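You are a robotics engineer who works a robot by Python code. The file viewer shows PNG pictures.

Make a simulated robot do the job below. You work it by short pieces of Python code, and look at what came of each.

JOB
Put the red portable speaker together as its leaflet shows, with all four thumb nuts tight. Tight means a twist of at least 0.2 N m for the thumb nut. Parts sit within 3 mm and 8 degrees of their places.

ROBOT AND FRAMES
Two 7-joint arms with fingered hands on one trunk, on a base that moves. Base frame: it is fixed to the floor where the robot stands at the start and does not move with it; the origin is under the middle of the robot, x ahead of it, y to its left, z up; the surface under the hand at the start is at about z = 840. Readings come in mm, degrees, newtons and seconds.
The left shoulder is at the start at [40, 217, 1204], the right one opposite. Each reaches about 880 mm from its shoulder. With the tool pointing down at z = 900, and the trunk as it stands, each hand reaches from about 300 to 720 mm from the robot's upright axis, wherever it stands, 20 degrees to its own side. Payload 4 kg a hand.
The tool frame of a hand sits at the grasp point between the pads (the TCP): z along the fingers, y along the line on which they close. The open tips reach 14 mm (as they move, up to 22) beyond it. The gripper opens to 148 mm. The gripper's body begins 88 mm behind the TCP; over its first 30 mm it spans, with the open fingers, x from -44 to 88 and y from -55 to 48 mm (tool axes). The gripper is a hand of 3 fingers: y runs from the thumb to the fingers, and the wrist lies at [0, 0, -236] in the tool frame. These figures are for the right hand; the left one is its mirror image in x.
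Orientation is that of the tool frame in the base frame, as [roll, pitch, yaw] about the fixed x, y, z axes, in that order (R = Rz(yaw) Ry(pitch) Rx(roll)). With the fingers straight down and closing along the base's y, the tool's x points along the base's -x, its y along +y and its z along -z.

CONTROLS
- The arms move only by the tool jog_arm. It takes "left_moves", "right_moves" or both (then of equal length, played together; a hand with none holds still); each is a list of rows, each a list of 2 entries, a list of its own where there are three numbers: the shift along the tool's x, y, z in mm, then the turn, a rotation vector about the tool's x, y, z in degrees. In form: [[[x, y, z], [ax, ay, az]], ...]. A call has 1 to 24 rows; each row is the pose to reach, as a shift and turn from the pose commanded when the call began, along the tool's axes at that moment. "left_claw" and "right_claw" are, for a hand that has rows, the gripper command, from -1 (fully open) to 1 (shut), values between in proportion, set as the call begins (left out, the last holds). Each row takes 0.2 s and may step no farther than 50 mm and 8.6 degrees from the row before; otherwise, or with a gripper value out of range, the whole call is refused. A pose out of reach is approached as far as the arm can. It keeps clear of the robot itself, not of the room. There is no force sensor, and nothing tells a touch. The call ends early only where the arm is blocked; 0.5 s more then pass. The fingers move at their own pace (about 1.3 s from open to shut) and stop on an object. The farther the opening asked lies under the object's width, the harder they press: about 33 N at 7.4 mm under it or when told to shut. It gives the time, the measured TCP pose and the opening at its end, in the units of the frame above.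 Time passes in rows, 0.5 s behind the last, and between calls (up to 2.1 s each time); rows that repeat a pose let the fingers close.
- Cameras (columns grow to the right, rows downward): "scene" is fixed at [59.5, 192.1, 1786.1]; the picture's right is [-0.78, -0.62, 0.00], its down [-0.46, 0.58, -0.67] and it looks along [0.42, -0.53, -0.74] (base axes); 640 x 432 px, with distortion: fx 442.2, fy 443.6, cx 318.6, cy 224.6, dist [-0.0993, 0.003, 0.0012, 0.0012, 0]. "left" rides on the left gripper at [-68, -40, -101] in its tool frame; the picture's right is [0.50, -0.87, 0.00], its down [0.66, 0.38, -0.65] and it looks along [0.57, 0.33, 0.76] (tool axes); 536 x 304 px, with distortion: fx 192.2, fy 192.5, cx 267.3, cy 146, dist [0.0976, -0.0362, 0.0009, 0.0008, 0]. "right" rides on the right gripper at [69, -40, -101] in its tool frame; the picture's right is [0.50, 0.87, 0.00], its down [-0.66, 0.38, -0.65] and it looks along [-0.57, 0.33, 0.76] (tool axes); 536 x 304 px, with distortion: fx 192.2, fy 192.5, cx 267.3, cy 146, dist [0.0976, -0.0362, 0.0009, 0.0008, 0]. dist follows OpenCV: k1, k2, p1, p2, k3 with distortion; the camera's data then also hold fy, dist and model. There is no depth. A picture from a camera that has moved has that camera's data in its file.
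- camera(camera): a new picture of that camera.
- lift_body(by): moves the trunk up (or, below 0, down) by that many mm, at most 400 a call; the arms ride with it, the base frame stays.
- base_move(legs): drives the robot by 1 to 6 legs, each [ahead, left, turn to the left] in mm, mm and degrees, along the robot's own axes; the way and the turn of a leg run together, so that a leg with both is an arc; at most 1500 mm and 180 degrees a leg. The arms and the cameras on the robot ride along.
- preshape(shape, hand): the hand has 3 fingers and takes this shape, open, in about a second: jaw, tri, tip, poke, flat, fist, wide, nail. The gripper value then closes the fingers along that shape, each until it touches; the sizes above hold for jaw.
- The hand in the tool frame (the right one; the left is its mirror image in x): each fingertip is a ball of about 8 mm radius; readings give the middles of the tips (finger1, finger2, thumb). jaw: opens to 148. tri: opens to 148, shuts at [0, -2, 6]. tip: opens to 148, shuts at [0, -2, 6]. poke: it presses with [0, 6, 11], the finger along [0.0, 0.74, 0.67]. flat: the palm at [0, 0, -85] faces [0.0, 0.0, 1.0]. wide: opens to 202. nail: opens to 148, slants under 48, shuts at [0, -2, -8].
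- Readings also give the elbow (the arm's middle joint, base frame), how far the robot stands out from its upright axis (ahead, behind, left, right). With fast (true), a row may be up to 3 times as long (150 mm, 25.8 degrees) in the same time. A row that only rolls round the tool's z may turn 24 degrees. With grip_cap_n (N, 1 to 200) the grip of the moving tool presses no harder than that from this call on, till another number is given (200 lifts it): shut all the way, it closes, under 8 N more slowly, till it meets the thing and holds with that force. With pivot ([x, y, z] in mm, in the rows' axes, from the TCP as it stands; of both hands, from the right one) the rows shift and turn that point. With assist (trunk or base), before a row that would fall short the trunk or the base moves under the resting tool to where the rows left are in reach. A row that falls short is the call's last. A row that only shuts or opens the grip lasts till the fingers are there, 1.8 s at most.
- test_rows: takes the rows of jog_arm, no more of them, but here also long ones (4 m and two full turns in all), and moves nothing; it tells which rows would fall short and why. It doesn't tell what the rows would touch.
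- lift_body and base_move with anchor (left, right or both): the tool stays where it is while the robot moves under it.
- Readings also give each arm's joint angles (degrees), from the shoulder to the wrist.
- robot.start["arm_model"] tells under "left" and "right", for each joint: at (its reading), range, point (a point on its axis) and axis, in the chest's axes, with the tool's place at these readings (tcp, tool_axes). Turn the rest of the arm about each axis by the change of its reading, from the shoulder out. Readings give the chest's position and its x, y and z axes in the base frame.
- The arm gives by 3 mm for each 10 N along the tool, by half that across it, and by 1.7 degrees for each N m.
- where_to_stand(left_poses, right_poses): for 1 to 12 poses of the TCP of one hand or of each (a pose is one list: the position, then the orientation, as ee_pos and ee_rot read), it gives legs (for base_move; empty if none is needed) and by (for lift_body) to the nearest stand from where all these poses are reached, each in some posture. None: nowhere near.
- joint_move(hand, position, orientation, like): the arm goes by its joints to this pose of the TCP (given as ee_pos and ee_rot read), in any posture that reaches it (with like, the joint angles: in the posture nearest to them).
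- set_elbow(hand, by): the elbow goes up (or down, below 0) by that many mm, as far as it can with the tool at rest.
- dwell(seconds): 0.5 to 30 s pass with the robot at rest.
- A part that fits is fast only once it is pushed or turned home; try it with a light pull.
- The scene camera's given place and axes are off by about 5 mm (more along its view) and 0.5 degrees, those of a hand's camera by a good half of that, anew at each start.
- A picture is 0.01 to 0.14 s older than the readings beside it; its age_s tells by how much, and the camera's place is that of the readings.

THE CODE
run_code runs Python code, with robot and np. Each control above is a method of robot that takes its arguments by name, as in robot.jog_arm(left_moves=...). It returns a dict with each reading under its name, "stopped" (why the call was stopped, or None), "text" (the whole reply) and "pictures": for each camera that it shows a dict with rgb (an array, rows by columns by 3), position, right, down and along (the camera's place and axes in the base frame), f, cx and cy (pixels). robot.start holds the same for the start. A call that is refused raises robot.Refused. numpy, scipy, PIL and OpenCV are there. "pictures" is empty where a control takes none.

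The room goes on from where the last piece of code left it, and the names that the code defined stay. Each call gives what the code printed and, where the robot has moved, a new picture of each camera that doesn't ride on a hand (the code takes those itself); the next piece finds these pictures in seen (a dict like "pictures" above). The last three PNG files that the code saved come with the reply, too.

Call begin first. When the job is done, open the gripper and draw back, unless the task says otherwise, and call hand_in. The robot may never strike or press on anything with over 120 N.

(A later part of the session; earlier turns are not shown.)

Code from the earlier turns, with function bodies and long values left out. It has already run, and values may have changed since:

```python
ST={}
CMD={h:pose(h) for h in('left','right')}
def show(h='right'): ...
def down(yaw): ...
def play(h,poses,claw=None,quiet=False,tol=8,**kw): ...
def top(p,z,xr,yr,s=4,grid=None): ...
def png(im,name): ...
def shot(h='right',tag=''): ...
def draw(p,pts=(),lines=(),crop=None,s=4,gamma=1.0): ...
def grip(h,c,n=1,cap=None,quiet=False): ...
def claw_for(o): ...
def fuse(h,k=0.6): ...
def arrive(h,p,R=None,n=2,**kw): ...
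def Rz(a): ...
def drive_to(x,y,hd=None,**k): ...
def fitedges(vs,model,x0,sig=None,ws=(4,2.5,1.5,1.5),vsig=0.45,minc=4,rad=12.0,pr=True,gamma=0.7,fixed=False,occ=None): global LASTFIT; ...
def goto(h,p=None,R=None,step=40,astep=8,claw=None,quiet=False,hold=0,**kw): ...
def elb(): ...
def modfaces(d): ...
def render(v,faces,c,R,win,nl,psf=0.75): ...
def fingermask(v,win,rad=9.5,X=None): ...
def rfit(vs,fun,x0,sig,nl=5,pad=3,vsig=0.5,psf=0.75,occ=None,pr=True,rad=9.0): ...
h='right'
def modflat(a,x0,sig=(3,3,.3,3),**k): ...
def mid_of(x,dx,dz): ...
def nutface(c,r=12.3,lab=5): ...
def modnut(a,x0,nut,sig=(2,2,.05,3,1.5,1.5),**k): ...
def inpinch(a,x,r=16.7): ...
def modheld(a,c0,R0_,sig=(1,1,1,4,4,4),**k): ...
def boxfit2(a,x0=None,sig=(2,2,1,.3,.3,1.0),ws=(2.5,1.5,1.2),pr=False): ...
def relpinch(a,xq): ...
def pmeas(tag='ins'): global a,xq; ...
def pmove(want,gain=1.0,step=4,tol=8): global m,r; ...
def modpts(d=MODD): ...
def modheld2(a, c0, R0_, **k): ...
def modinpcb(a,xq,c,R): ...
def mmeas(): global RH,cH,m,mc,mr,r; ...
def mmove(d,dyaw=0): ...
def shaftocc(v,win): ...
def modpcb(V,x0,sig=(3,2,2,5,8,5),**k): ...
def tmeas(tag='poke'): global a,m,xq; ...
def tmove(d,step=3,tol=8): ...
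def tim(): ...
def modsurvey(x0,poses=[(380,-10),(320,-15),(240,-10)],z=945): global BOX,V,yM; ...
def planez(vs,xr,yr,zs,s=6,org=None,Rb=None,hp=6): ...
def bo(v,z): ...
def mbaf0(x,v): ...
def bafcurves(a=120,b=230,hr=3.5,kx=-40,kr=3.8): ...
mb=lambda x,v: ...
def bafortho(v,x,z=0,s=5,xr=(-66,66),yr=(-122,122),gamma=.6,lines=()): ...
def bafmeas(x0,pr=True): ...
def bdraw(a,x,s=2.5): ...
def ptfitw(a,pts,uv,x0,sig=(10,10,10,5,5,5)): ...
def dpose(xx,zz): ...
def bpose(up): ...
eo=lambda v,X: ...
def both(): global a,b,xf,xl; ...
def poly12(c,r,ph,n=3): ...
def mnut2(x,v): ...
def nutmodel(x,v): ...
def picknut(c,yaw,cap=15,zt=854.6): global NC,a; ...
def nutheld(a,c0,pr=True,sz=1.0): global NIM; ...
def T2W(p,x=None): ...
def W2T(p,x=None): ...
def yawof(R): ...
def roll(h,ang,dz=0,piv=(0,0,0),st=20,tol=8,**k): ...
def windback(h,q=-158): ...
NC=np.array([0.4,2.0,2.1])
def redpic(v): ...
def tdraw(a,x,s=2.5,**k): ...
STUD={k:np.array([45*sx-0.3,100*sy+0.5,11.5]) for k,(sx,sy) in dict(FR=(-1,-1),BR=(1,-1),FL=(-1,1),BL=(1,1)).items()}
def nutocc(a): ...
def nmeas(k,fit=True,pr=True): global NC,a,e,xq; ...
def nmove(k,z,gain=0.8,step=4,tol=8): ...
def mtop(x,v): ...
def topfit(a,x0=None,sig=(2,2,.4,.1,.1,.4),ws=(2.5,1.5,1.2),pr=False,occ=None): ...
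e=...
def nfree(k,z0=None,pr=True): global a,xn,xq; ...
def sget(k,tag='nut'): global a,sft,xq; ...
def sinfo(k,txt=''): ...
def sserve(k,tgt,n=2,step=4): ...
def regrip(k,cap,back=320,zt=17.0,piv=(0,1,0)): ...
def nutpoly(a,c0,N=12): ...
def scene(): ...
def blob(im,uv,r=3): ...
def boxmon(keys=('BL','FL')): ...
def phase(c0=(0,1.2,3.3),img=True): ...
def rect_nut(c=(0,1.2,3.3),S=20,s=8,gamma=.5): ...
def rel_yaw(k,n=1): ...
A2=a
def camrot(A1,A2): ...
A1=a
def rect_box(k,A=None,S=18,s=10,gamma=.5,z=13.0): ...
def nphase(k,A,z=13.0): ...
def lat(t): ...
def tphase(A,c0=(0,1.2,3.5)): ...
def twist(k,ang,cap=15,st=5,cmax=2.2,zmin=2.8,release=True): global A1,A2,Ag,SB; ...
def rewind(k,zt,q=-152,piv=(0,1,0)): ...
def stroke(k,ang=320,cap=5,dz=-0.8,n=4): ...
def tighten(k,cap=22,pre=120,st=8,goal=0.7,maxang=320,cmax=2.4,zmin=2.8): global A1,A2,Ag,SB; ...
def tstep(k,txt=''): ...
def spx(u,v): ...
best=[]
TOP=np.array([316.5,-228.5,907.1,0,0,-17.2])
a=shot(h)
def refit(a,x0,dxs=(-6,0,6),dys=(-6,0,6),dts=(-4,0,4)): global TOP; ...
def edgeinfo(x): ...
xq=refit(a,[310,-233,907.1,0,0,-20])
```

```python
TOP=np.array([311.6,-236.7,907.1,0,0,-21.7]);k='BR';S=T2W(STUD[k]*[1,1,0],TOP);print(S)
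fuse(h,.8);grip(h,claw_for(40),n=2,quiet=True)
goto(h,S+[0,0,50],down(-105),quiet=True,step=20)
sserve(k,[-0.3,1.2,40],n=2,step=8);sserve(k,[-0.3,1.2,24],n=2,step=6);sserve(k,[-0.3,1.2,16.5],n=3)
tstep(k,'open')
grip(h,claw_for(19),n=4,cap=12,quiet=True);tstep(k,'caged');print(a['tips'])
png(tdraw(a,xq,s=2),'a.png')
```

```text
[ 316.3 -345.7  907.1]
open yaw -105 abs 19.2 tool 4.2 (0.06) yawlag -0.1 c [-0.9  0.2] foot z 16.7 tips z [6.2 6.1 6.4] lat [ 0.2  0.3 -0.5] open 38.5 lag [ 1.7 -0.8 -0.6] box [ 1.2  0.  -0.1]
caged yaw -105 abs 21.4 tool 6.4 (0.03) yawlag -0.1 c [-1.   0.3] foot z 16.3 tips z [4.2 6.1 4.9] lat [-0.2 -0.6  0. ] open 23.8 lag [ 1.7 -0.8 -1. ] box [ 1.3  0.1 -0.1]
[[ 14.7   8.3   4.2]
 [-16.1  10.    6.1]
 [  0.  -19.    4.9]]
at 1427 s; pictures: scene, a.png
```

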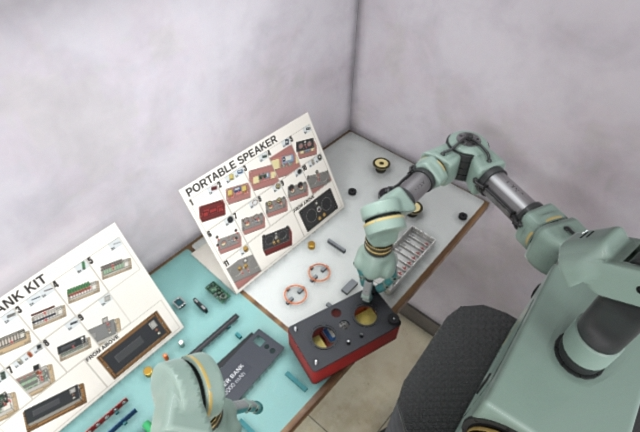

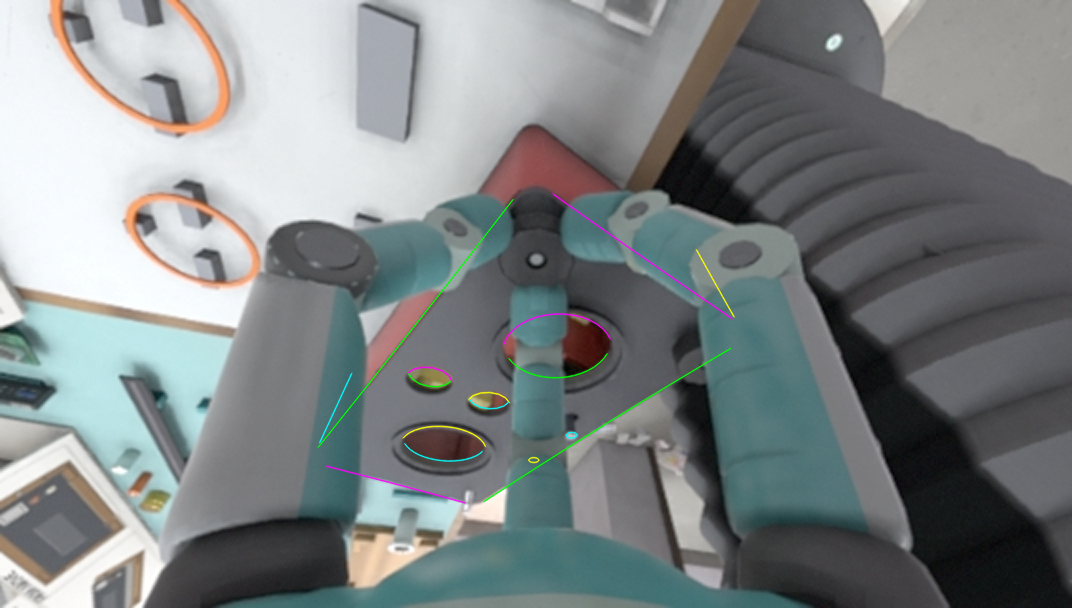

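```python
def drag(k,d,dyaw=0,rho=100):
    global TOP,a,xq
    r=(T2W(STUD[k],TOP)-TOP[:3])[:2];n=np.array([-r[1],r[0]]);F=np.linalg.solve(np.eye(2)+np.outer(n,n)/rho**2,np.array(d,float))
    pred=TOP+[F[0],F[1],0,0,0,np.degrees(n@F/rho**2)]
    goto(h,CMD[h][0]+[d[0],d[1],0],Rz(dyaw)@CMD[h][1],step=3,quiet=True,tol=15)
    a=shot(h);xq=refit(a,pred,dxs=(0,),dys=(0,),dts=(-1.5,0,1.5));TOP=np.array([xq[0],xq[1],907.1,0,0,xq[5]])
    print('box',TOP[[0,1,5]].round(1),'pred',pred[[0,1,5]].round(1),'lag',(a['tp']-CMD[h][0]).round(1),'foot',((T2W(STUD[k]*[1,1,0],xq)-a['tp'])@a['tR']).round(1));edgeinfo(TOP)
for i in range(3): drag(k,[10,2],2.5)
png(tdraw(a,xq,s=2),'a.png')
```

```text
120 0.22 [ 317.3 -235.5  906.5   -0.    -0.1  -19.1]
121 0.23 [ 317.3 -235.5  906.5   -0.1   -0.1  -19.1]
121 0.23 [ 317.3 -235.5  906.5   -0.1   -0.1  -19.1]
box [ 317.3 -235.5  -19.1] pred [ 316.1 -234.9  -18.8] lag [ 1.  -0.4 -0.6] foot [ 0.2  0.5 16.5]
corners inside edge by [-35, 27, 80, 143] centre 54
123 0.2 [ 323.1 -233.8  906.8   -0.    -0.   -16.9]
121 0.22 [ 323.2 -233.7  906.8   -0.    -0.   -17. ]
122 0.22 [ 323.2 -233.7  906.8   -0.    -0.   -17. ]
box [ 323.1 -233.8  -16.9] pred [ 321.8 -234.   -16.2] lag [ 1.3 -0.5 -0. ] foot [ 0.   0.9 16.9]
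corners inside edge by [-26, 28, 91, 145] centre 59
122 0.24 [ 328.3 -232.2  906.    -0.1   -0.   -15.1]
121 0.24 [ 328.2 -232.3  906.    -0.1   -0.   -15. ]
122 0.25 [ 328.3 -232.3  906.    -0.1   -0.   -15. ]
box [ 328.3 -232.2  -15.1] pred [ 327.6 -232.4  -14. ] lag [ 0.4 -0.1 -1. ] foot [ 0.3  1.3 16.5]
corners inside edge by [-18, 29, 100, 147] centre 65
at 1431 s; pictures: scene, a.png
```

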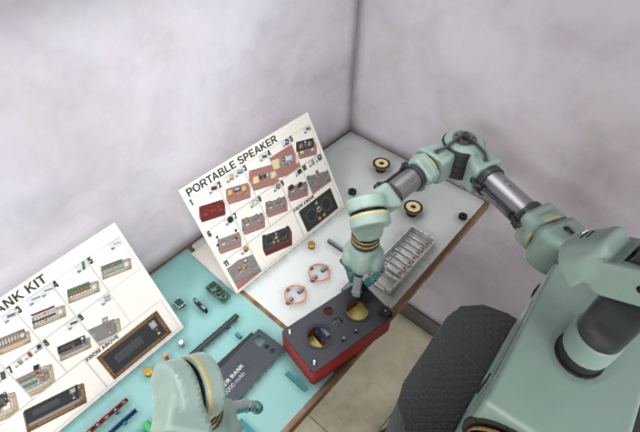

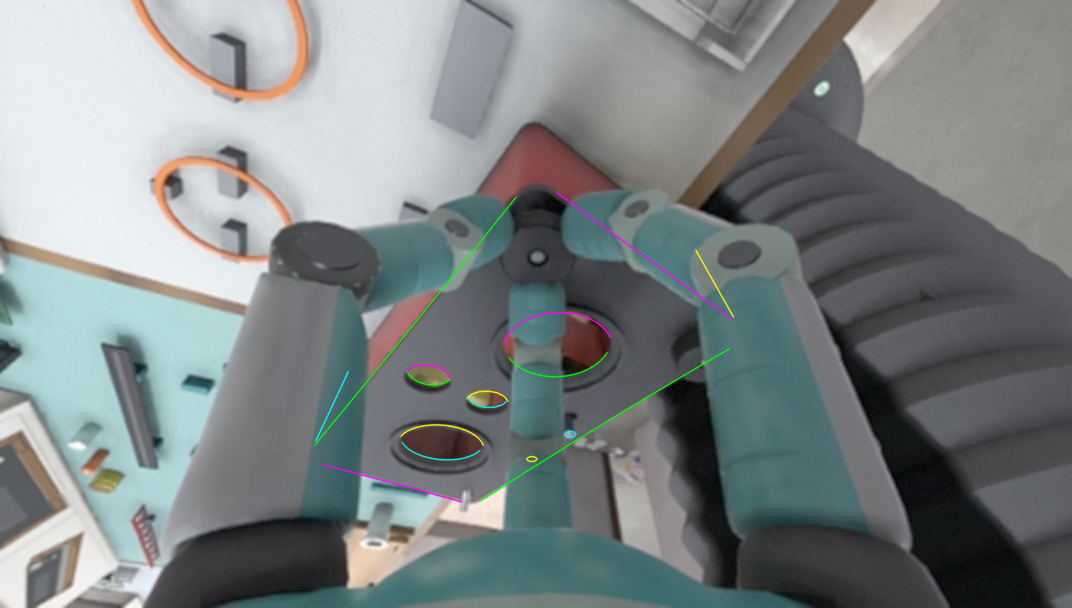

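```python
play(h,[CMD[h]]*3,claw=claw_for(36),quiet=True,tol=20);goto(h,CMD[h][0]+[0,0,45],step=10,quiet=True)
grip(h,1,n=3,cap=8,quiet=True)
yw=TOP[5]-90   # thumb points to the box's +X, the gap between the two fingers leads
goto(h,T2W([100,95,62],TOP),down(yw),quiet=True)
a=arrive(h,T2W([100,95,25],TOP),n=1,step=15);xq=refit(a,TOP,dxs=(0,),dys=(0,),dts=(0,))
goto(h,T2W([95,95,-10],TOP),step=8,quiet=True);a=shot(h);print([W2T(a['tp']+a['tR']@t,xq).round(1) for t in a['tips']])
png(tdraw(a,xq,s=2),'a.png');show(h)
```

```text
arrive right [ 449.9 -166.3  932.8] err [0.4 0.2 0.7] [-0.1  0.  -0. ] q [  91.    2.  -93.   71. -122.  106.   51.]
88 0.19 [ 326.7 -232.8  908.1   -0.2    0.2  -15. ]
[array([ 95. ,  90.3, -18.2]), array([ 94.8, 101.3, -18.2]), array([106.2,  96.6, -17. ])]
t=1442.0 right pos [ 447.5 -165.5  896. ] rot [-180.    -0.1 -105.1] open 0.0 q [  87.    2.  -92.   72. -125.  105.   52.] elb [ 321. -418. 1150.] stopped None
at 1442 s; pictures: scene, a.png
```

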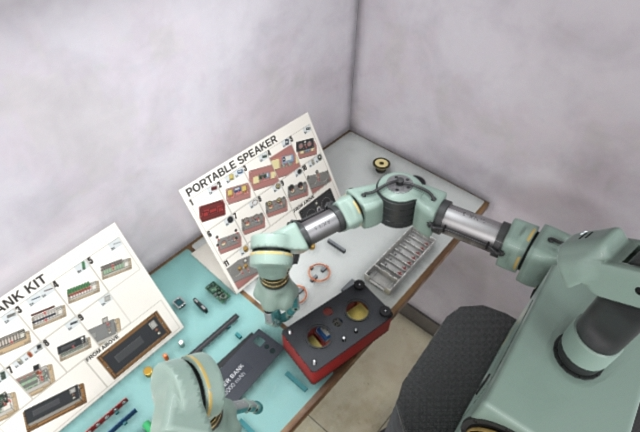

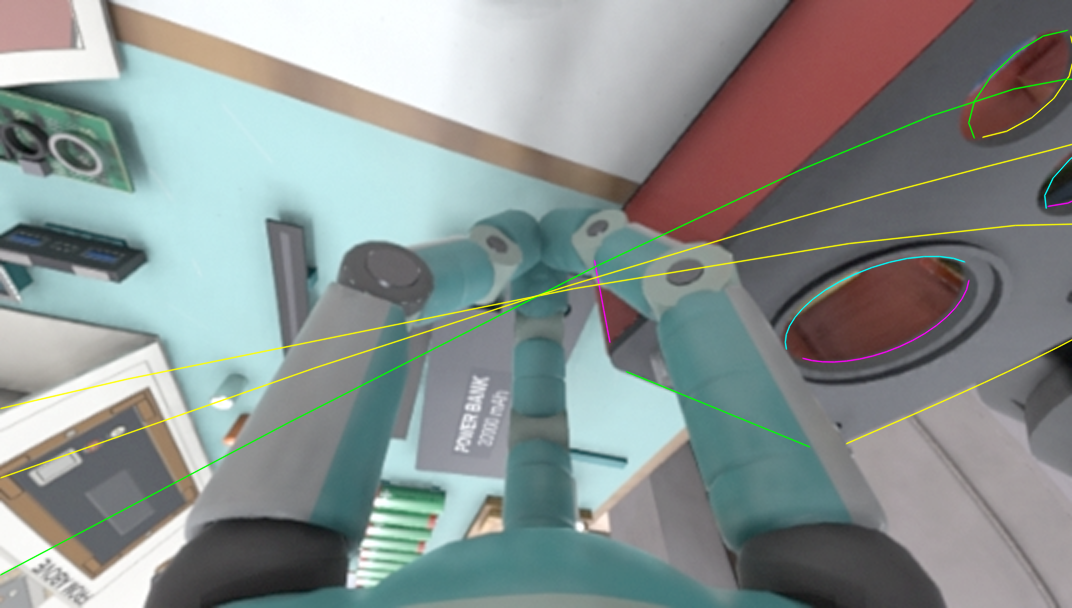

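```python
T0=TOP.copy()
goto(h,T2W([88,82,-10],T0),down(T0[5]-90+3),step=5,quiet=True)
pred=TOP.copy()
for X,dy in((80,3),(73,4.5),(66,6.5),(59,8.5)):
    goto(h,T2W([X,82,-10],T0),down(T0[5]-90+dy),step=3,quiet=True,tol=12)
    a=shot(h);xq=refit(a,pred,dxs=(-3,0),dys=(0,),dts=(0,1.5));print(X,'lag',(a['tp']-CMD[h][0]).round(1));edgeinfo(xq);pred=np.array([xq[0]-2,xq[1],907.1,0,0,xq[5]+1])
goto(h,T2W([75,82,-10],T0),step=5,quiet=True);goto(h,CMD[h][0]+[0,0,70],step=15,quiet=True)
TOP=np.array([xq[0],xq[1],907.1,0,0,xq[5]])
k='BR';grip(h,claw_for(40),n=2,quiet=True)
goto(h,T2W(STUD[k]*[1,1,0],TOP)+[0,0,55],down(-95),quiet=True,step=25)
a=shot(h);xq=refit(a,TOP,dxs=(-3,0,3),dys=(0,),dts=(-2,0,2));TOP=np.array([xq[0],xq[1],907.1,0,0,xq[5]]);edgeinfo(TOP)
png(tdraw(a,xq,s=2),'a.png')
```

```text
86 0.14 [ 327.4 -232.5  908.    -0.3    0.1  -14.8]
85 0.14 [ 327.3 -232.5  908.    -0.3    0.2  -14.9]
87 0.16 [ 327.3 -232.5  907.9   -0.2    0.2  -14.9]
80 lag [ 1.3  0.3 -0.9]
corners inside edge by [-18, 28, 99, 145] centre 64
71 0.17 [ 325.8 -229.9  908.    -0.3    0.2  -12.4]
70 0.18 [ 325.8 -229.9  908.    -0.4    0.2  -12.3]
40 0.21 [ 326.  -231.8  908.5    0.1   -0.1  -12.4]
73 lag [ 0.9  0.1 -0.3]
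corners inside edge by [-16, 20, 103, 139] centre 62
62 0.23 [ 322.8 -227.7  908.4   -0.     0.1  -10.6]
64 0.25 [ 322.7 -227.7  908.3   -0.2    0.1  -10.3]
63 0.26 [ 322.8 -227.7  908.4   -0.2    0.1  -10.3]
66 lag [ 1.9  0.3 -0.3]
corners inside edge by [-16, 14, 104, 133] centre 59
70 0.22 [ 316.3 -229.2  907.8   -0.3    0.1   -8. ]
70 0.22 [ 316.2 -229.2  907.8   -0.3    0.1   -8. ]
26 0.35 [ 321.4 -227.5  908.6    0.1    0.5   -6.3]
59 lag [ 0.7 -0.3 -1.1]
corners inside edge by [-17, 2, 103, 121] centre 52
178 0.27 [ 316.  -228.7  906.8   -0.1   -0.3   -8.2]
178 0.27 [ 316.  -228.7  906.9   -0.1   -0.3   -8.2]
179 0.28 [ 316.  -228.7  906.9   -0.1   -0.4   -8.2]
corners inside edge by [-18, 2, 102, 122] centre 52
at 1453 s; pictures: scene, a.png
```

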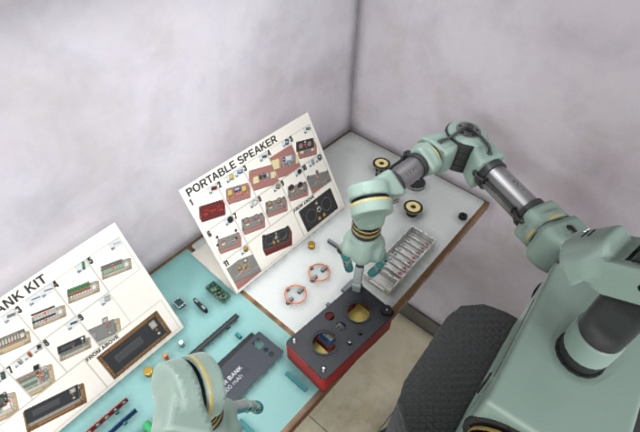

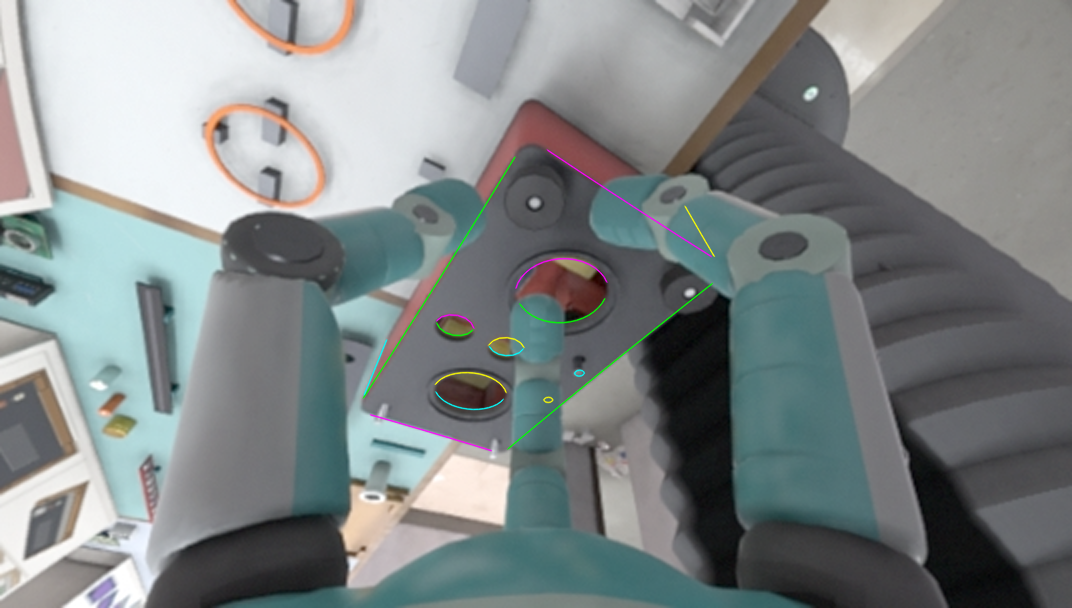

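```python
sserve(k,[-0.3,1.2,40],n=1,step=8);sserve(k,[-0.3,1.2,24],n=2,step=6);sserve(k,[-0.3,1.2,16.5],n=3)
tstep(k,'open')
grip(h,claw_for(19),n=4,cap=12,quiet=True);tstep(k,'caged')
drag(k,[7,6],1.6,rho=115);drag(k,[7,5],1.6,rho=115);drag(k,[8,3],1.6,rho=115)
png(tdraw(a,xq,s=2),'a.png')
```

```text
open yaw -95 abs 4.1 tool 29.1 (0.04) yawlag -0.2 c [-1.4 -0.5] foot z 15.9 tips z [5.6 5.6 6.4] lat [ 0.4 -0.6  0. ] open 40.5 lag [ 1.3 -1.6 -1.3] box [ 0.9 -0.1  0.1]
caged yaw -95 abs 6.6 tool 1.6 (0.09) yawlag -0.2 c [-1.5 -0.3] foot z 15.9 tips z [4.2 5.4 4.7] lat [-0.3 -1.2 -0.3] open 25.9 lag [ 1.4 -1.6 -1.7] box [0.6 0.2 0.2]
124 0.24 [ 318.9 -225.4  906.5    0.     0.    -6. ]
123 0.24 [ 318.9 -225.4  906.5    0.     0.    -6. ]
121 0.24 [ 319.  -225.4  906.5    0.     0.    -6. ]
box [ 318.9 -225.4   -6. ] pred [ 319.2 -223.8   -6.1] lag [ 0.7 -1.9 -1.3] foot [ 0.3  0.8 15.9]
corners inside edge by [-11, 0, 109, 120] centre 55
128 0.29 [ 321.4 -220.9  906.6   -0.     0.2   -4.2]
130 0.3 [ 321.4 -221.   906.6   -0.     0.2   -4.1]
128 0.3 [ 321.4 -221.   906.6   -0.     0.1   -4.1]
box [ 321.4 -220.9   -4.2] pred [ 322.2 -221.7   -4. ] lag [-0.4 -1.6 -0.9] foot [-0.   1.  16.2]
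corners inside edge by [-5, -1, 115, 119] centre 57
125 0.22 [ 326.8 -219.9  906.9    0.1   -0.2   -1.7]
124 0.23 [ 326.8 -219.9  906.9    0.1   -0.1   -1.7]
127 0.24 [ 326.8 -219.9  906.9    0.1   -0.1   -1.7]
box [ 326.8 -219.9   -1.7] pred [ 325.6 -219.2   -2.1] lag [ 1.1 -1.6 -0.9] foot [ 0.2  0.7 15.8]
corners inside edge by [6, -1, 126, 119] centre 62
at 1462 s; pictures: scene, a.png
```

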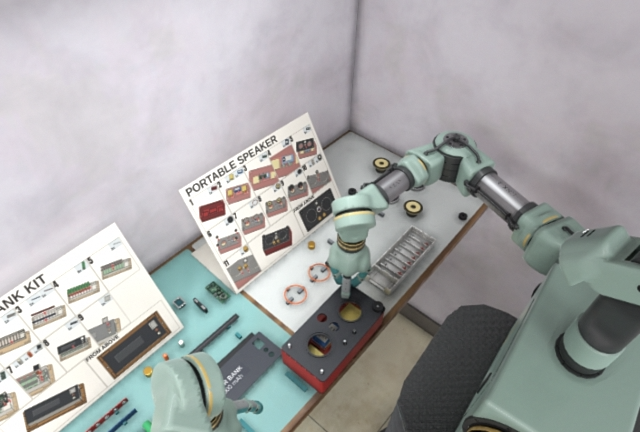

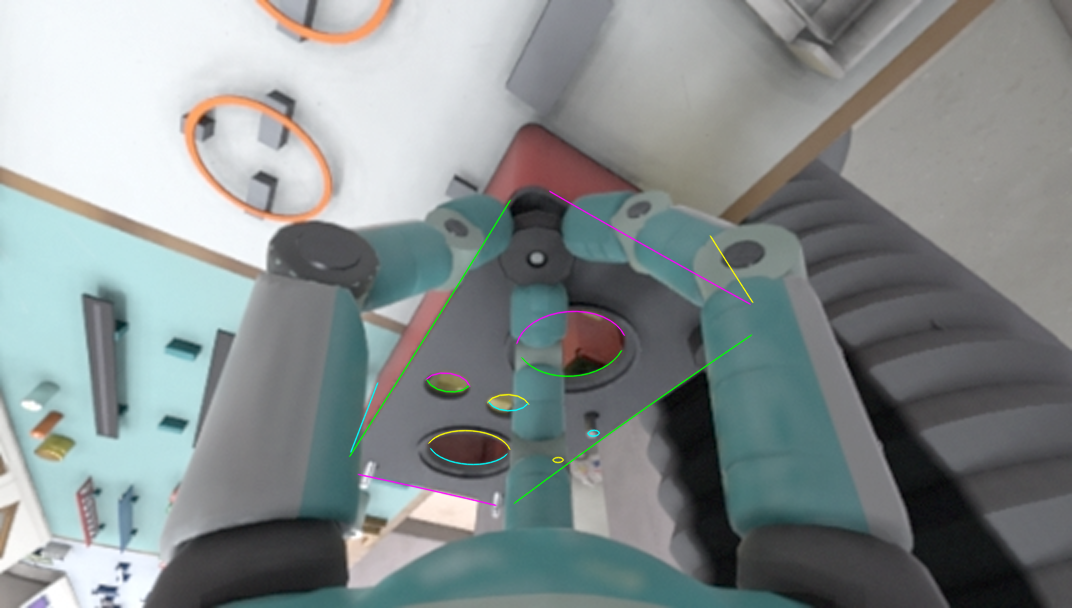

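```python
def tighten(k,ask=15,cap=25,pre=0,st=6,goal=0.65,maxang=60,cmax=2.2,zmin=2.8,base=None):
    global A1,A2,Ag,SB
    yl0=tstep(k,'open')['yl']
    grip(h,claw_for(ask),n=3,cap=6,quiet=True);grip(h,claw_for(ask),n=2,cap=cap,quiet=True)
    r0=tstep(k,'grip');Ag=a;done=0;yl=[];base=[r0['yl'],yl0];l0=lat(a['tips'])
    while done<maxang and ST[h+'_joint angles'][6]<160:
        d=20 if done<pre else st
        roll(h,d,piv=[-0.3,1.2,0],st=10,tol=20);done+=d;r=tstep(k,'%4d'%done);yl.append(r['yl'])
        if done<=min(pre,60): base.append(r['yl'])
        if r['s'][2]>16.6: goto(h,CMD[h][0]+[0,0,-0.4],quiet=True)
        if np.linalg.norm((r['c']-r0['c'])[:2])>cmax or r['tz'].min()<zmin or np.abs(lat(a['tips'])).max()>5.0: print('stop: grip shifting');return [rect_nut()]
        if len(yl)>1 and np.mean(yl[-2:])-np.mean(base)>=goal: print('goal');break
    return release(k)
def release(k):
    global A1,A2,SB
    A1=a;ims=[rect_nut()]
    play(h,[CMD[h]]*3,claw=claw_for(33),quiet=True,tol=20)
    tstep(k,'open');A2=a;c=camrot(A1,A2);ims.append(rect_nut());SB=c[0][2]/1.7
    print('springback',np.array2string(c[0],precision=2),'n',c[2],'-> N m %.2f'%SB)
    return ims
play(h,[CMD[h]]*3,claw=claw_for(33),quiet=True,tol=20)
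roll(h,-29,piv=[-0.3,1.2,0],st=15);roll(h,4,piv=[-0.3,1.2,0])
sserve(k,[-0.3,1.2,15.9],n=3)
png(np.hstack(tighten(k,maxang=42)),'a.png')
```

```text
open yaw -65 abs 0.1 tool 24.9 (0.06) yawlag -0.1 c [-0.5  0.3] foot z 15.9 tips z [4.8 4.8 6.6] lat [ 0.6  0.7 -1.1] open 34.1 lag [ 2.  -0.5 -0.6] box [ 0.8  0.5 -0.2]
grip yaw -65 abs 26.9 tool 21.7 (0.07) yawlag -0.2 c [-0.7  0.6] foot z 15.4 tips z [4.9 4.7 4.2] lat [ 0.3  0.8 -0.5] open 23.2 lag [ 1.9 -0.4 -1. ] box [ 0.9  0.5 -0.3]
   6 yaw -71 abs 1.5 tool 20.3 (0.08) yawlag 0.0 c [-0.7  0.4] foot z 15.2 tips z [5.2 4.4 5.4] lat [ 0.4 -1.7  0.9] open 23.5 lag [ 1.8 -0.5 -1.7] box [ 0.8  0.1 -0.1]
  12 yaw -77 abs 2.0 tool 14.8 (0.06) yawlag 0.0 c [-0.2  0.4] foot z 15.1 tips z [5.8 5.1 5.4] lat [-2.5 -1.4  0.9] open 23.5 lag [ 1.7 -1.  -1.9] box [ 1.2 -0.8 -0.5]
  18 yaw -83 abs 28.1 tool 4.9 (0.05) yawlag 0.2 c [-0.1  0.7] foot z 15.4 tips z [5.8 5.4 4.1] lat [-2.5 -3.1 -0.5] open 23.5 lag [ 1.2 -0.6 -1.8] box [-0.  -0.3 -0.3]
  24 yaw -89 abs 7.6 tool 8.4 (0.05) yawlag 0.3 c [-0.1  0.6] foot z 16.1 tips z [5.8 4.9 5.7] lat [-2.5 -1.2  0.6] open 23.5 lag [ 0.7 -0.3 -1.7] box [-0.3  0.5 -0.6]
  30 yaw -95 abs 18.2 tool 13.0 (0.08) yawlag 0.3 c [-0.2  0.8] foot z 15.9 tips z [5.4 4.9 5.7] lat [ 0.  -1.2  0.6] open 23.5 lag [ 1.6 -0.9 -1.6] box [ 0.4 -0.6 -0.3]
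  36 yaw -101 abs 23.1 tool 11.9 (0.07) yawlag 0.5 c [-0.5  0.8] foot z 15.5 tips z [5.4 4.7 5.7] lat [ 0.  -1.   0.6] open 23.6 lag [ 1.3 -1.1 -1.8] box [ 0.6 -0.4 -1.1]
  42 yaw -107 abs 1.9 tool 14.7 (0.06) yawlag 0.5 c [-0.4  0.7] foot z 15.1 tips z [5.4 4.6 5.7] lat [ 0.  -1.   0.6] open 23.6 lag [ 1.3 -1.  -1.5] box [ 1.1 -1.1 -0.9]
goal
open yaw -107 abs 28.7 tool 11.5 (0.04) yawlag -0.1 c [0.3 0.4] foot z 15.6 tips z [5.5 6.  5.7] lat [-0.4  0.6  0.5] open 33.3 lag [ 2.  -0.3 -1.7] box [ 1.4 -0.8 -0.9]
springback [ 0.02 -0.02  0.61 -0.33 -0.34 -0.74] n 85 -> N m 0.36
at 1474 s; pictures: scene, a.png
```

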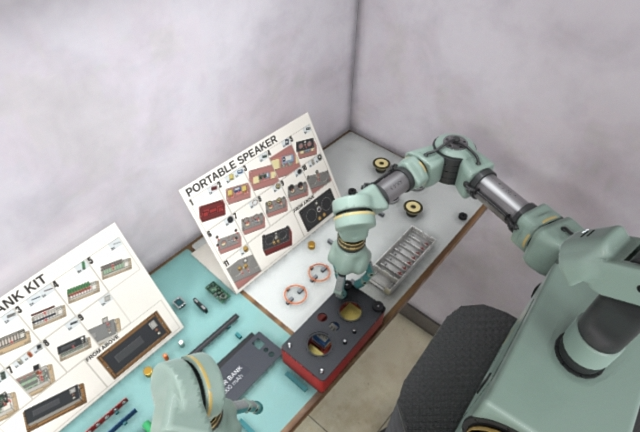

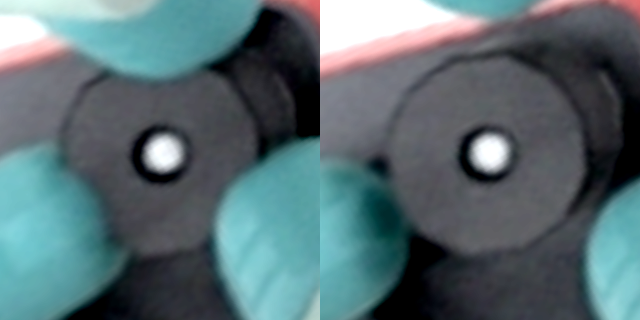

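```python
goto(h,CMD[h][0]+[0,0,55],step=10,quiet=True)
a=shot(h);xq=refit(a,TOP,dxs=(0,),dys=(0,),dts=(0,));TOP=np.array([xq[0],xq[1],907.1,0,0,xq[5]]);edgeinfo(TOP)
print(ST.keys());print({k_:ST[k_] for k_ in ST if 'base' in k_ or 'chest' in k_ or 'robot' in k_ or 'trunk' in k_})
print([ (j['range']) for j in robot.start['arm_model']['right']['joints']] if 'joints' in robot.start['arm_model']['right'] else robot.start['arm_model']['right'].keys())
```

```text
147 0.28 [ 327.9 -220.4  907.8   -0.2   -0.2   -2.7]
corners inside edge by [5, 2, 125, 122] centre 63
dict_keys(['stopped', 'text', 'clock', 'left_ee_pos', 'left_ee_rot', 'left_opening', 'left_shape', 'left_fingertips', 'left_joint angles', 'left_elbow', 'right_ee_pos', 'right_ee_rot', 'right_opening', 'right_shape', 'right_fingertips', 'right_joint angles', 'right_elbow', 'trunk travel left (down, up)', 'robot x, y, heading', 'stands out', 'chest position', 'chest axes', 'arm_model', "left joints allow a turn about the tool's z of", "right joints allow a turn about the tool's z of", 'taken', 'right hand out of reach, approached as far as the arm can', 'jogtext', 'left hand out of reach, approached as far as the arm can'])
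{'trunk travel left (down, up)': [-342.0, 163.0], 'robot x, y, heading': [-82.8, -225.3, 0.1], 'chest position': [-80.9, -221.8, 1174.7], 'chest axes': [[1.0, 0.0029, -0.0041], [-0.0029, 1.0, -0.0011], [0.0041, 0.0011, 1.0]]}
dict_keys(['at', 'range', 'point', 'axis', 'slides', 'tcp', 'tool_axes'])
at 1476 s; pictures: scene
```

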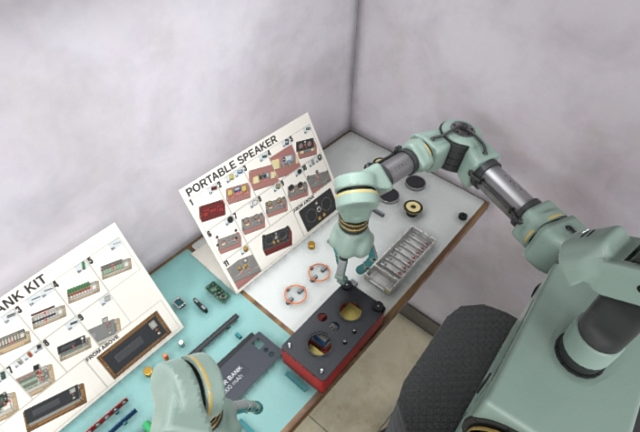

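```python
goto(h,[310,-400,990],down(-20),quiet=True)
drive_to(-83,-100,0);show(h);show('left')
goto(h,[290,-560,980],down(0),quiet=True);show(h);print(elb())
goto(h,[270,-700,960],down(20),quiet=True);show(h);print(elb())
goto(h,[266,-765,930],down(20),quiet=True,step=20);show(h);print(elb())
a=shot(h);png(draw(a,pts=[[265.6,-770.5,852]],s=2),'a.png')
```

```text
base [-85.4, -99.4, 0.2] stands [504.0, 276.0, 618.0, 513.0] None []
t=1480.5 right pos [ 312.8 -274.3  987.9] rot [-179.9   -0.1  -20.2] open 33.3 q [ 105.   44.  -98.  125. -113.  103.  -22.] elb [ 230. -544. 1241.] stopped None
t=1480.5 left pos [ 306.5  253.9 1027.2] rot [179.8  -0.3 -62.1] open 147.9 q [ 129.   66. -121.  119. -108.  106.   43.] elb [  96.  440. 1271.] stopped None
t=1482.6 right pos [ 291.  -562.7  978.8] rot [-179.7    0.2    0. ] open 33.3 q [ 116.   82. -112.  112. -122.  114.  -98.] elb [  31. -672. 1201.] stopped None
206
t=1484.0 right pos [ 271.  -704.1  958.7] rot [180.    0.3  20.1] open 33.4 q [ 115.   89. -111.   91. -128.  115. -147.] elb [  -9. -682. 1179.] stopped None
193
t=1486.1 right pos [ 267.3 -765.6  931.3] rot [180.    0.3  20. ] open 33.4 q [ 110.   88. -112.   76. -123.  106. -155.] elb [  -2. -674. 1175.] stopped None
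201
at 1486 s; pictures: scene, a.png
```

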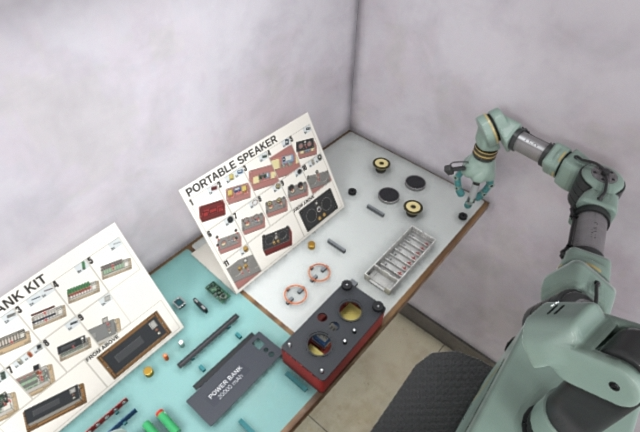

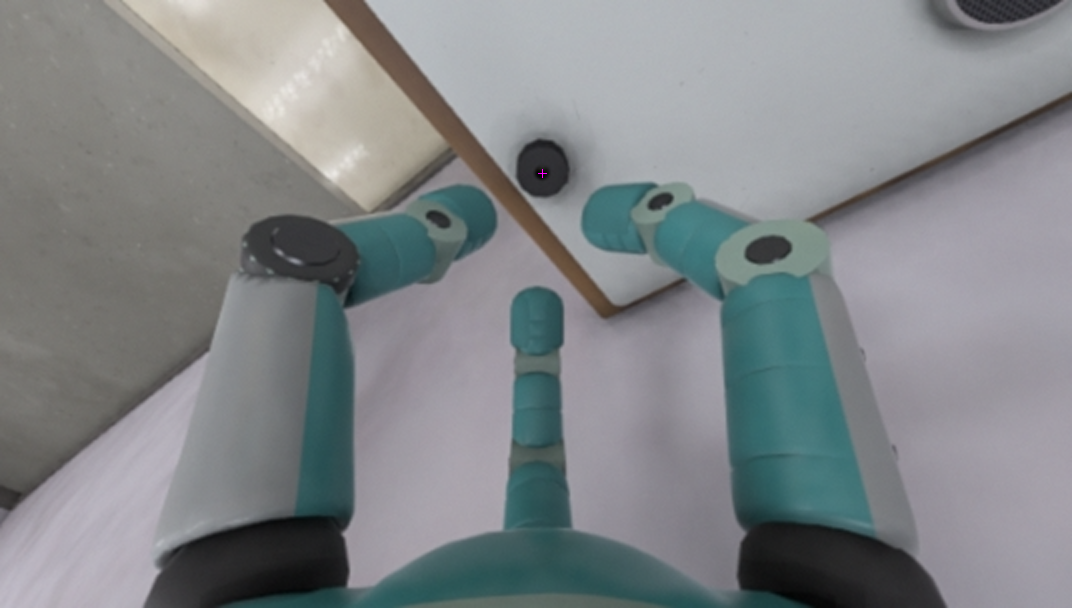

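```python
goto(h,None,down(10),quiet=True)
picknut([265.6,-770.5],10,cap=10);show(h)
```

```text
arrive right [ 264.9 -771.9  871.8] err [-0.7 -1.4 -0.2] [ 0.2  0.3 -0.2] q [ 100.   86. -114.   73. -112.   92. -141.]
elbow 198
fit [ 265.89 -770.71  852.1 ] sd [0.08 0.08 0.1 ] n 45 med px 0.11
nut in tool before [-0.   1.   2.9] lag [-1.   0.   0.3]
right jaw claw 1 open 23.4 [[15.0, 10.0, 4.8], [-15.8, 9.2, 5.3], [0.3, -17.3, 5.7]]
nut top in tool [-0.5  1.4  1.4] tips mean [-0.4  0.5  5.1] open 23.4
t=1494.4 right pos [ 266.2 -769.4  867.1] rot [-179.9   -0.2   10.3] open 23.4 q [  99.   87. -114.   74. -112.   90. -140.] elb [   6. -677. 1170.] stopped None
at 1494 s; pictures: scene, a.png
```

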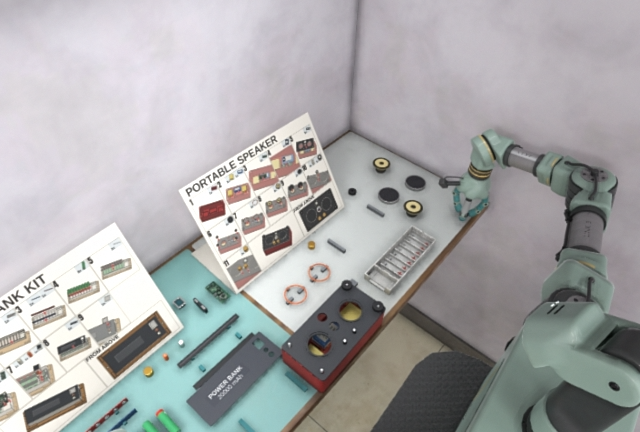

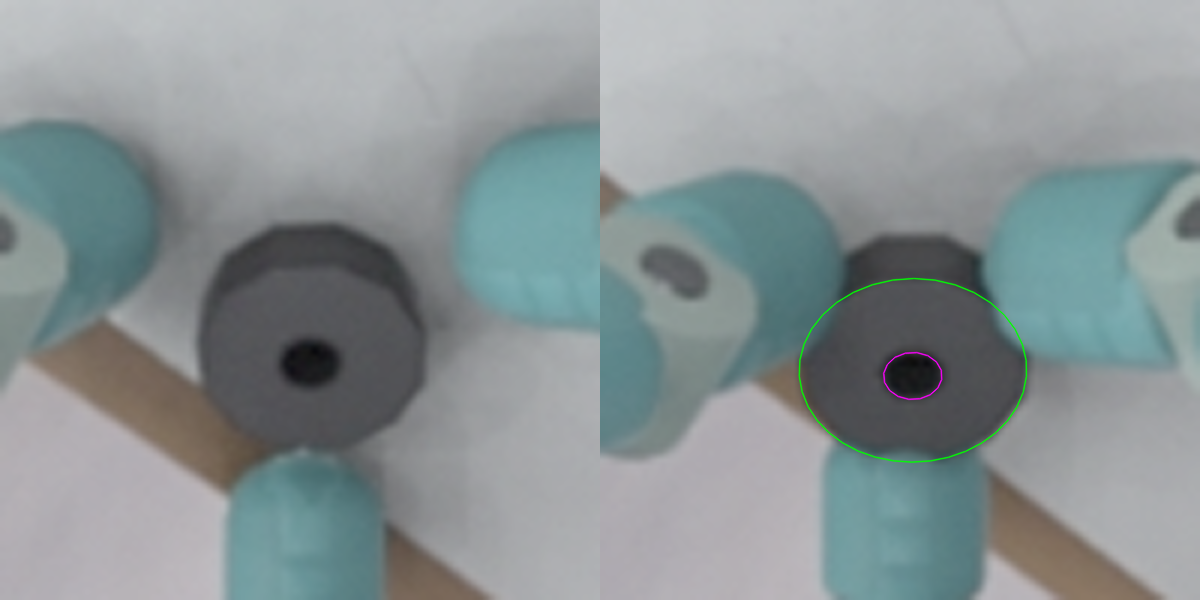

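```python
goto(h,CMD[h][0]+[0,0,110],step=20,quiet=True)
goto(h,[300,-560,985],down(10),quiet=True)
k='FL';S=T2W(STUD[k],TOP)
goto(h,[320,-280,985],down(45),quiet=True)
goto(h,S+[0,0,55],down(80),quiet=True);show(h)
arrive(h,S+[0,0,30],n=1,step=10)
NC=np.array([NC[0]-.3,NC[1]+.2,1.8])
ims=[nmeas(k)]
ims.append(nmove(k,6));ims.append(nmove(k,2.5));ims.append(nmove(k,1.5,gain=.6))
png(np.hstack(ims),'a.png');png(tdraw(a,xq,s=2),'b.png')
```

```text
t=1502.9 right pos [ 286.2 -117.1  972.8] rot [179.8  -0.2  80.3] open 23.0 q [  97.   18.  -92.  120. -117.  105. -101.] elb [ 310. -398. 1223.] stopped None
arrive right [ 286.2 -118.6  947.8] err [-1.2 -0.8 -0.8] [ 0.2 -0.2  0.3] q [  95.   18.  -94.  120. -120.  103. -100.]
nut bottom - stud tip [ 1.48 -1.05 15.64] | NC [-0.4  1.7  1.8] lag [-1.2 -0.8 -0.8] box d [-0.3 -0.1 -1.2  0.4] n 44 q7 -100 open 23.2
nut bottom - stud tip [-0.72  0.15  6.53] | NC [-0.4  1.7  1.8] lag [-1.1 -1.2  0.3] box d [ 0.3 -1.1 -0.6  0.1] n 44 q7 -99 open 23.2
nut bottom - stud tip [0.34 0.31 1.62] | NC [-0.3  1.8  1.8] lag [-1.4 -0.8 -0.6] box d [-0.2 -0.8 -0.6  0.2] n 41 q7 -99 open 23.2
nut bottom - stud tip [0.4  0.27 1.54] | NC [-0.3  1.9  1.8] lag [-1.3 -0.6 -0.6] box d [-0.3 -0.8 -0.6  0.2] n 43 q7 -99 open 23.2
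at 1508 s; pictures: scene, a.png, b.png
```

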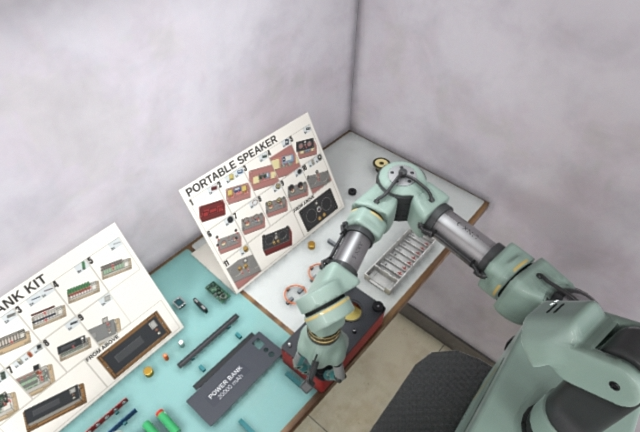

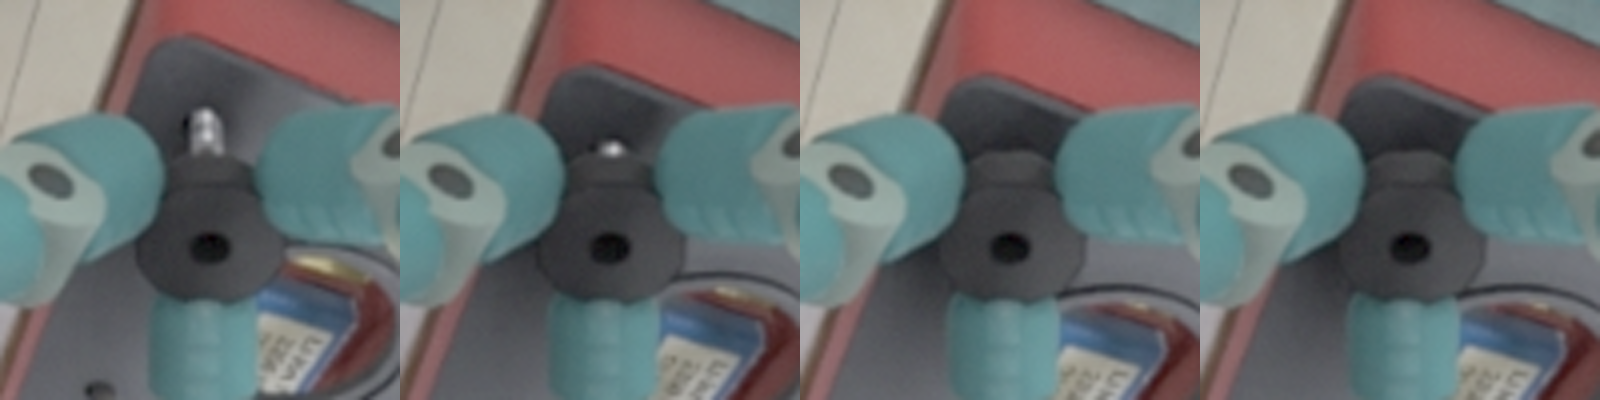

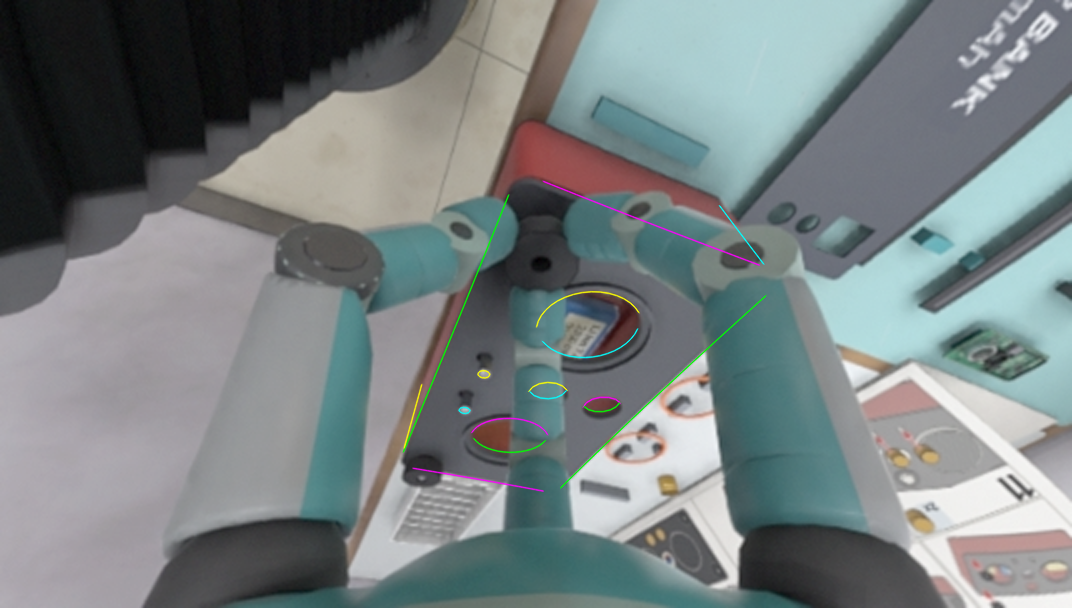

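```python
def lowernut(k):
    ims=[];l0=(a['tp']-CMD[h][0])[2]
    for z in(0,-1.5,-3,-4.5,-6,-7.5):
        ims.append(nmove(k,max(z,e[2]-2),gain=.5))
        if (a['tp']-CMD[h][0])[2]-l0>1.8: print('contact');break
    return ims
ims=lowernut(k);png(np.hstack(ims[-4:]),'a.png')
```

```text
nut bottom - stud tip [-0.33 -0.21  0.03] | NC [-0.2  1.8  1.8] lag [-1.7 -1.6 -0.3] box d [-0.2 -1.3 -0.4  0.2] n 44 q7 -99 open 23.2
nut bottom - stud tip [ 0.55 -0.26 -2.27] | NC [-0.3  2.   1.8] lag [-1.1 -1.  -1.5] box d [ 0.  -0.6 -0.8  0.3] n 43 q7 -99 open 23.2
nut bottom - stud tip [ 0.35 -0.18 -2.3 ] | NC [-0.3  2.   1.8] lag [-1.  -1.  -0.8] box d [ 0.1 -0.6 -0.9  0.3] n 46 q7 -99 open 23.2
nut bottom - stud tip [ 0.18 -0.2  -3.15] | NC [-0.3  2.   1.8] lag [-0.5 -0.4  1.3] box d [0.5 0.1 0.1 0.2] n 46 q7 -99 open 23.2
contact
at 1510 s; pictures: scene, a.png
```

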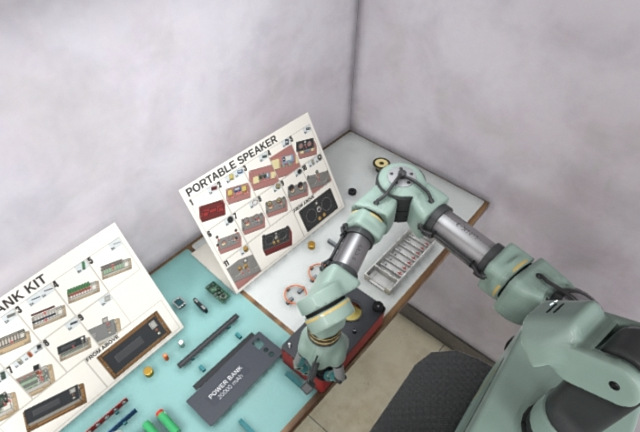

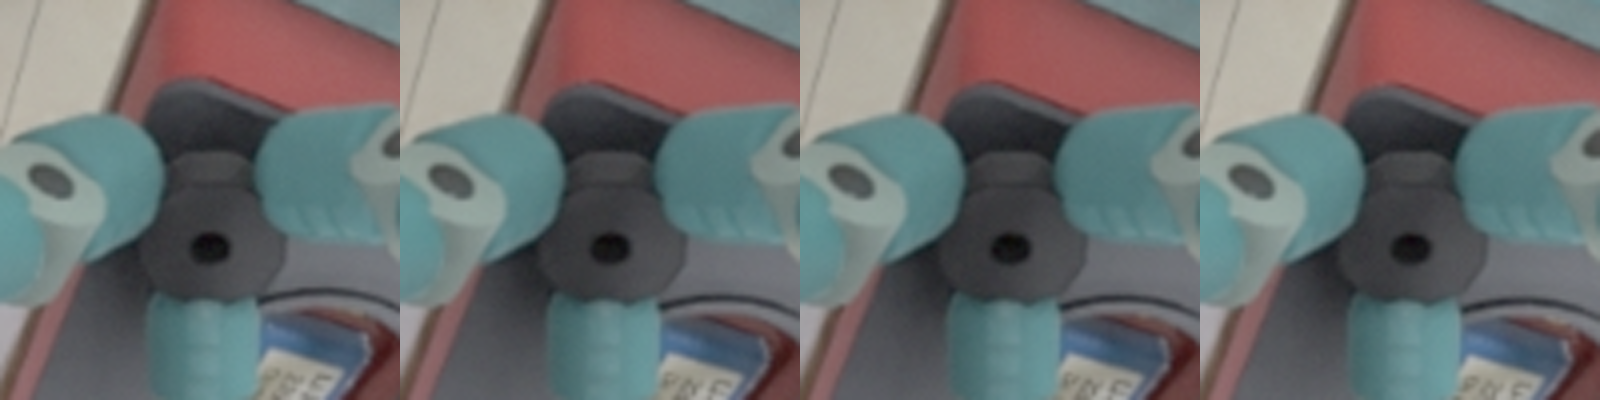

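```python
roll(h,20,dz=-0.5,piv=[NC[0],NC[1],0],st=10);ims=[nmeas(k)]
for z in(-5,-6.5):
    ims.append(nmove(k,max(z,e[2]-1.5),gain=.4))
    if (a['tp']-CMD[h][0])[2]-(xq-TOP)[2]>2.5: print('contact');break
png(np.hstack(ims),'a.png')
```

```text
nut bottom - stud tip [ 0.21 -1.77 -6.48] | NC [-0.3  2.3  1.8] lag [-1.5 -0.8 -0.5] box d [-0.5  1.   0.5  0.1] n 43 q7 -80 open 23.2
nut bottom - stud tip [ 0.35 -1.31 -6.21] | NC [-0.3  2.4  1.8] lag [-1.3 -1.2 -1.6] box d [-0.3  0.9  0.5  0.2] n 47 q7 -80 open 23.3
nut bottom - stud tip [ 0.57 -0.05 -4.47] | NC [-0.4  2.4  1.8] lag [-1.2 -1.3 -0.7] box d [-0.4  0.   0.2  0.3] n 45 q7 -80 open 23.3
at 1512 s; pictures: scene, a.png
```

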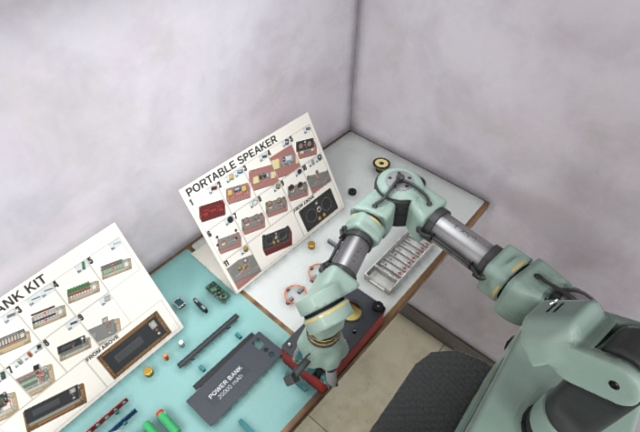

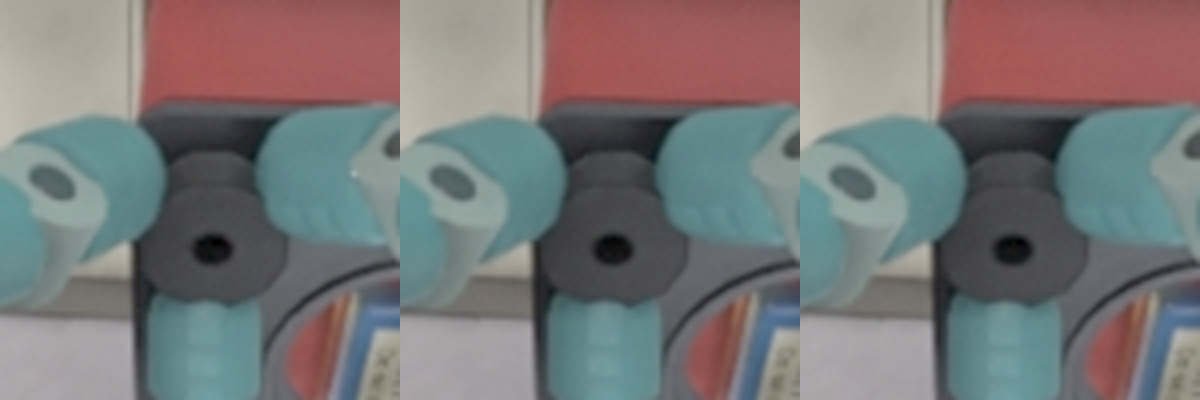

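```python
goto(h,CMD[h][0]+[0,0,-1.5],quiet=True)
rewind(k,17.5);tstep(k,'open');show(h)
png(draw(a,s=2),'a.png');png(draw(a,crop=(228,80,308,160),s=8,gamma=.55),'b.png')
```

```text
open yaw 136 abs 24.6 tool 10.4 (0.01) yawlag 0.1 c [0.8 0.7] foot z 16.6 tips z [5.9 5.  6. ] lat [-0.3 -0.1  0. ] open 33.2 lag [-1.2 -0.5 -0.8] box [-0.9  1.6  1. ]
t=1518.0 right pos [ 283.1 -118.5  925.1] rot [-180.     0.2  135.9] open 33.2 q [  98.   16. -103.  120. -116.   92. -150.] elb [ 312. -396. 1224.] stopped None
at 1518 s; pictures: scene, a.png, b.png
```

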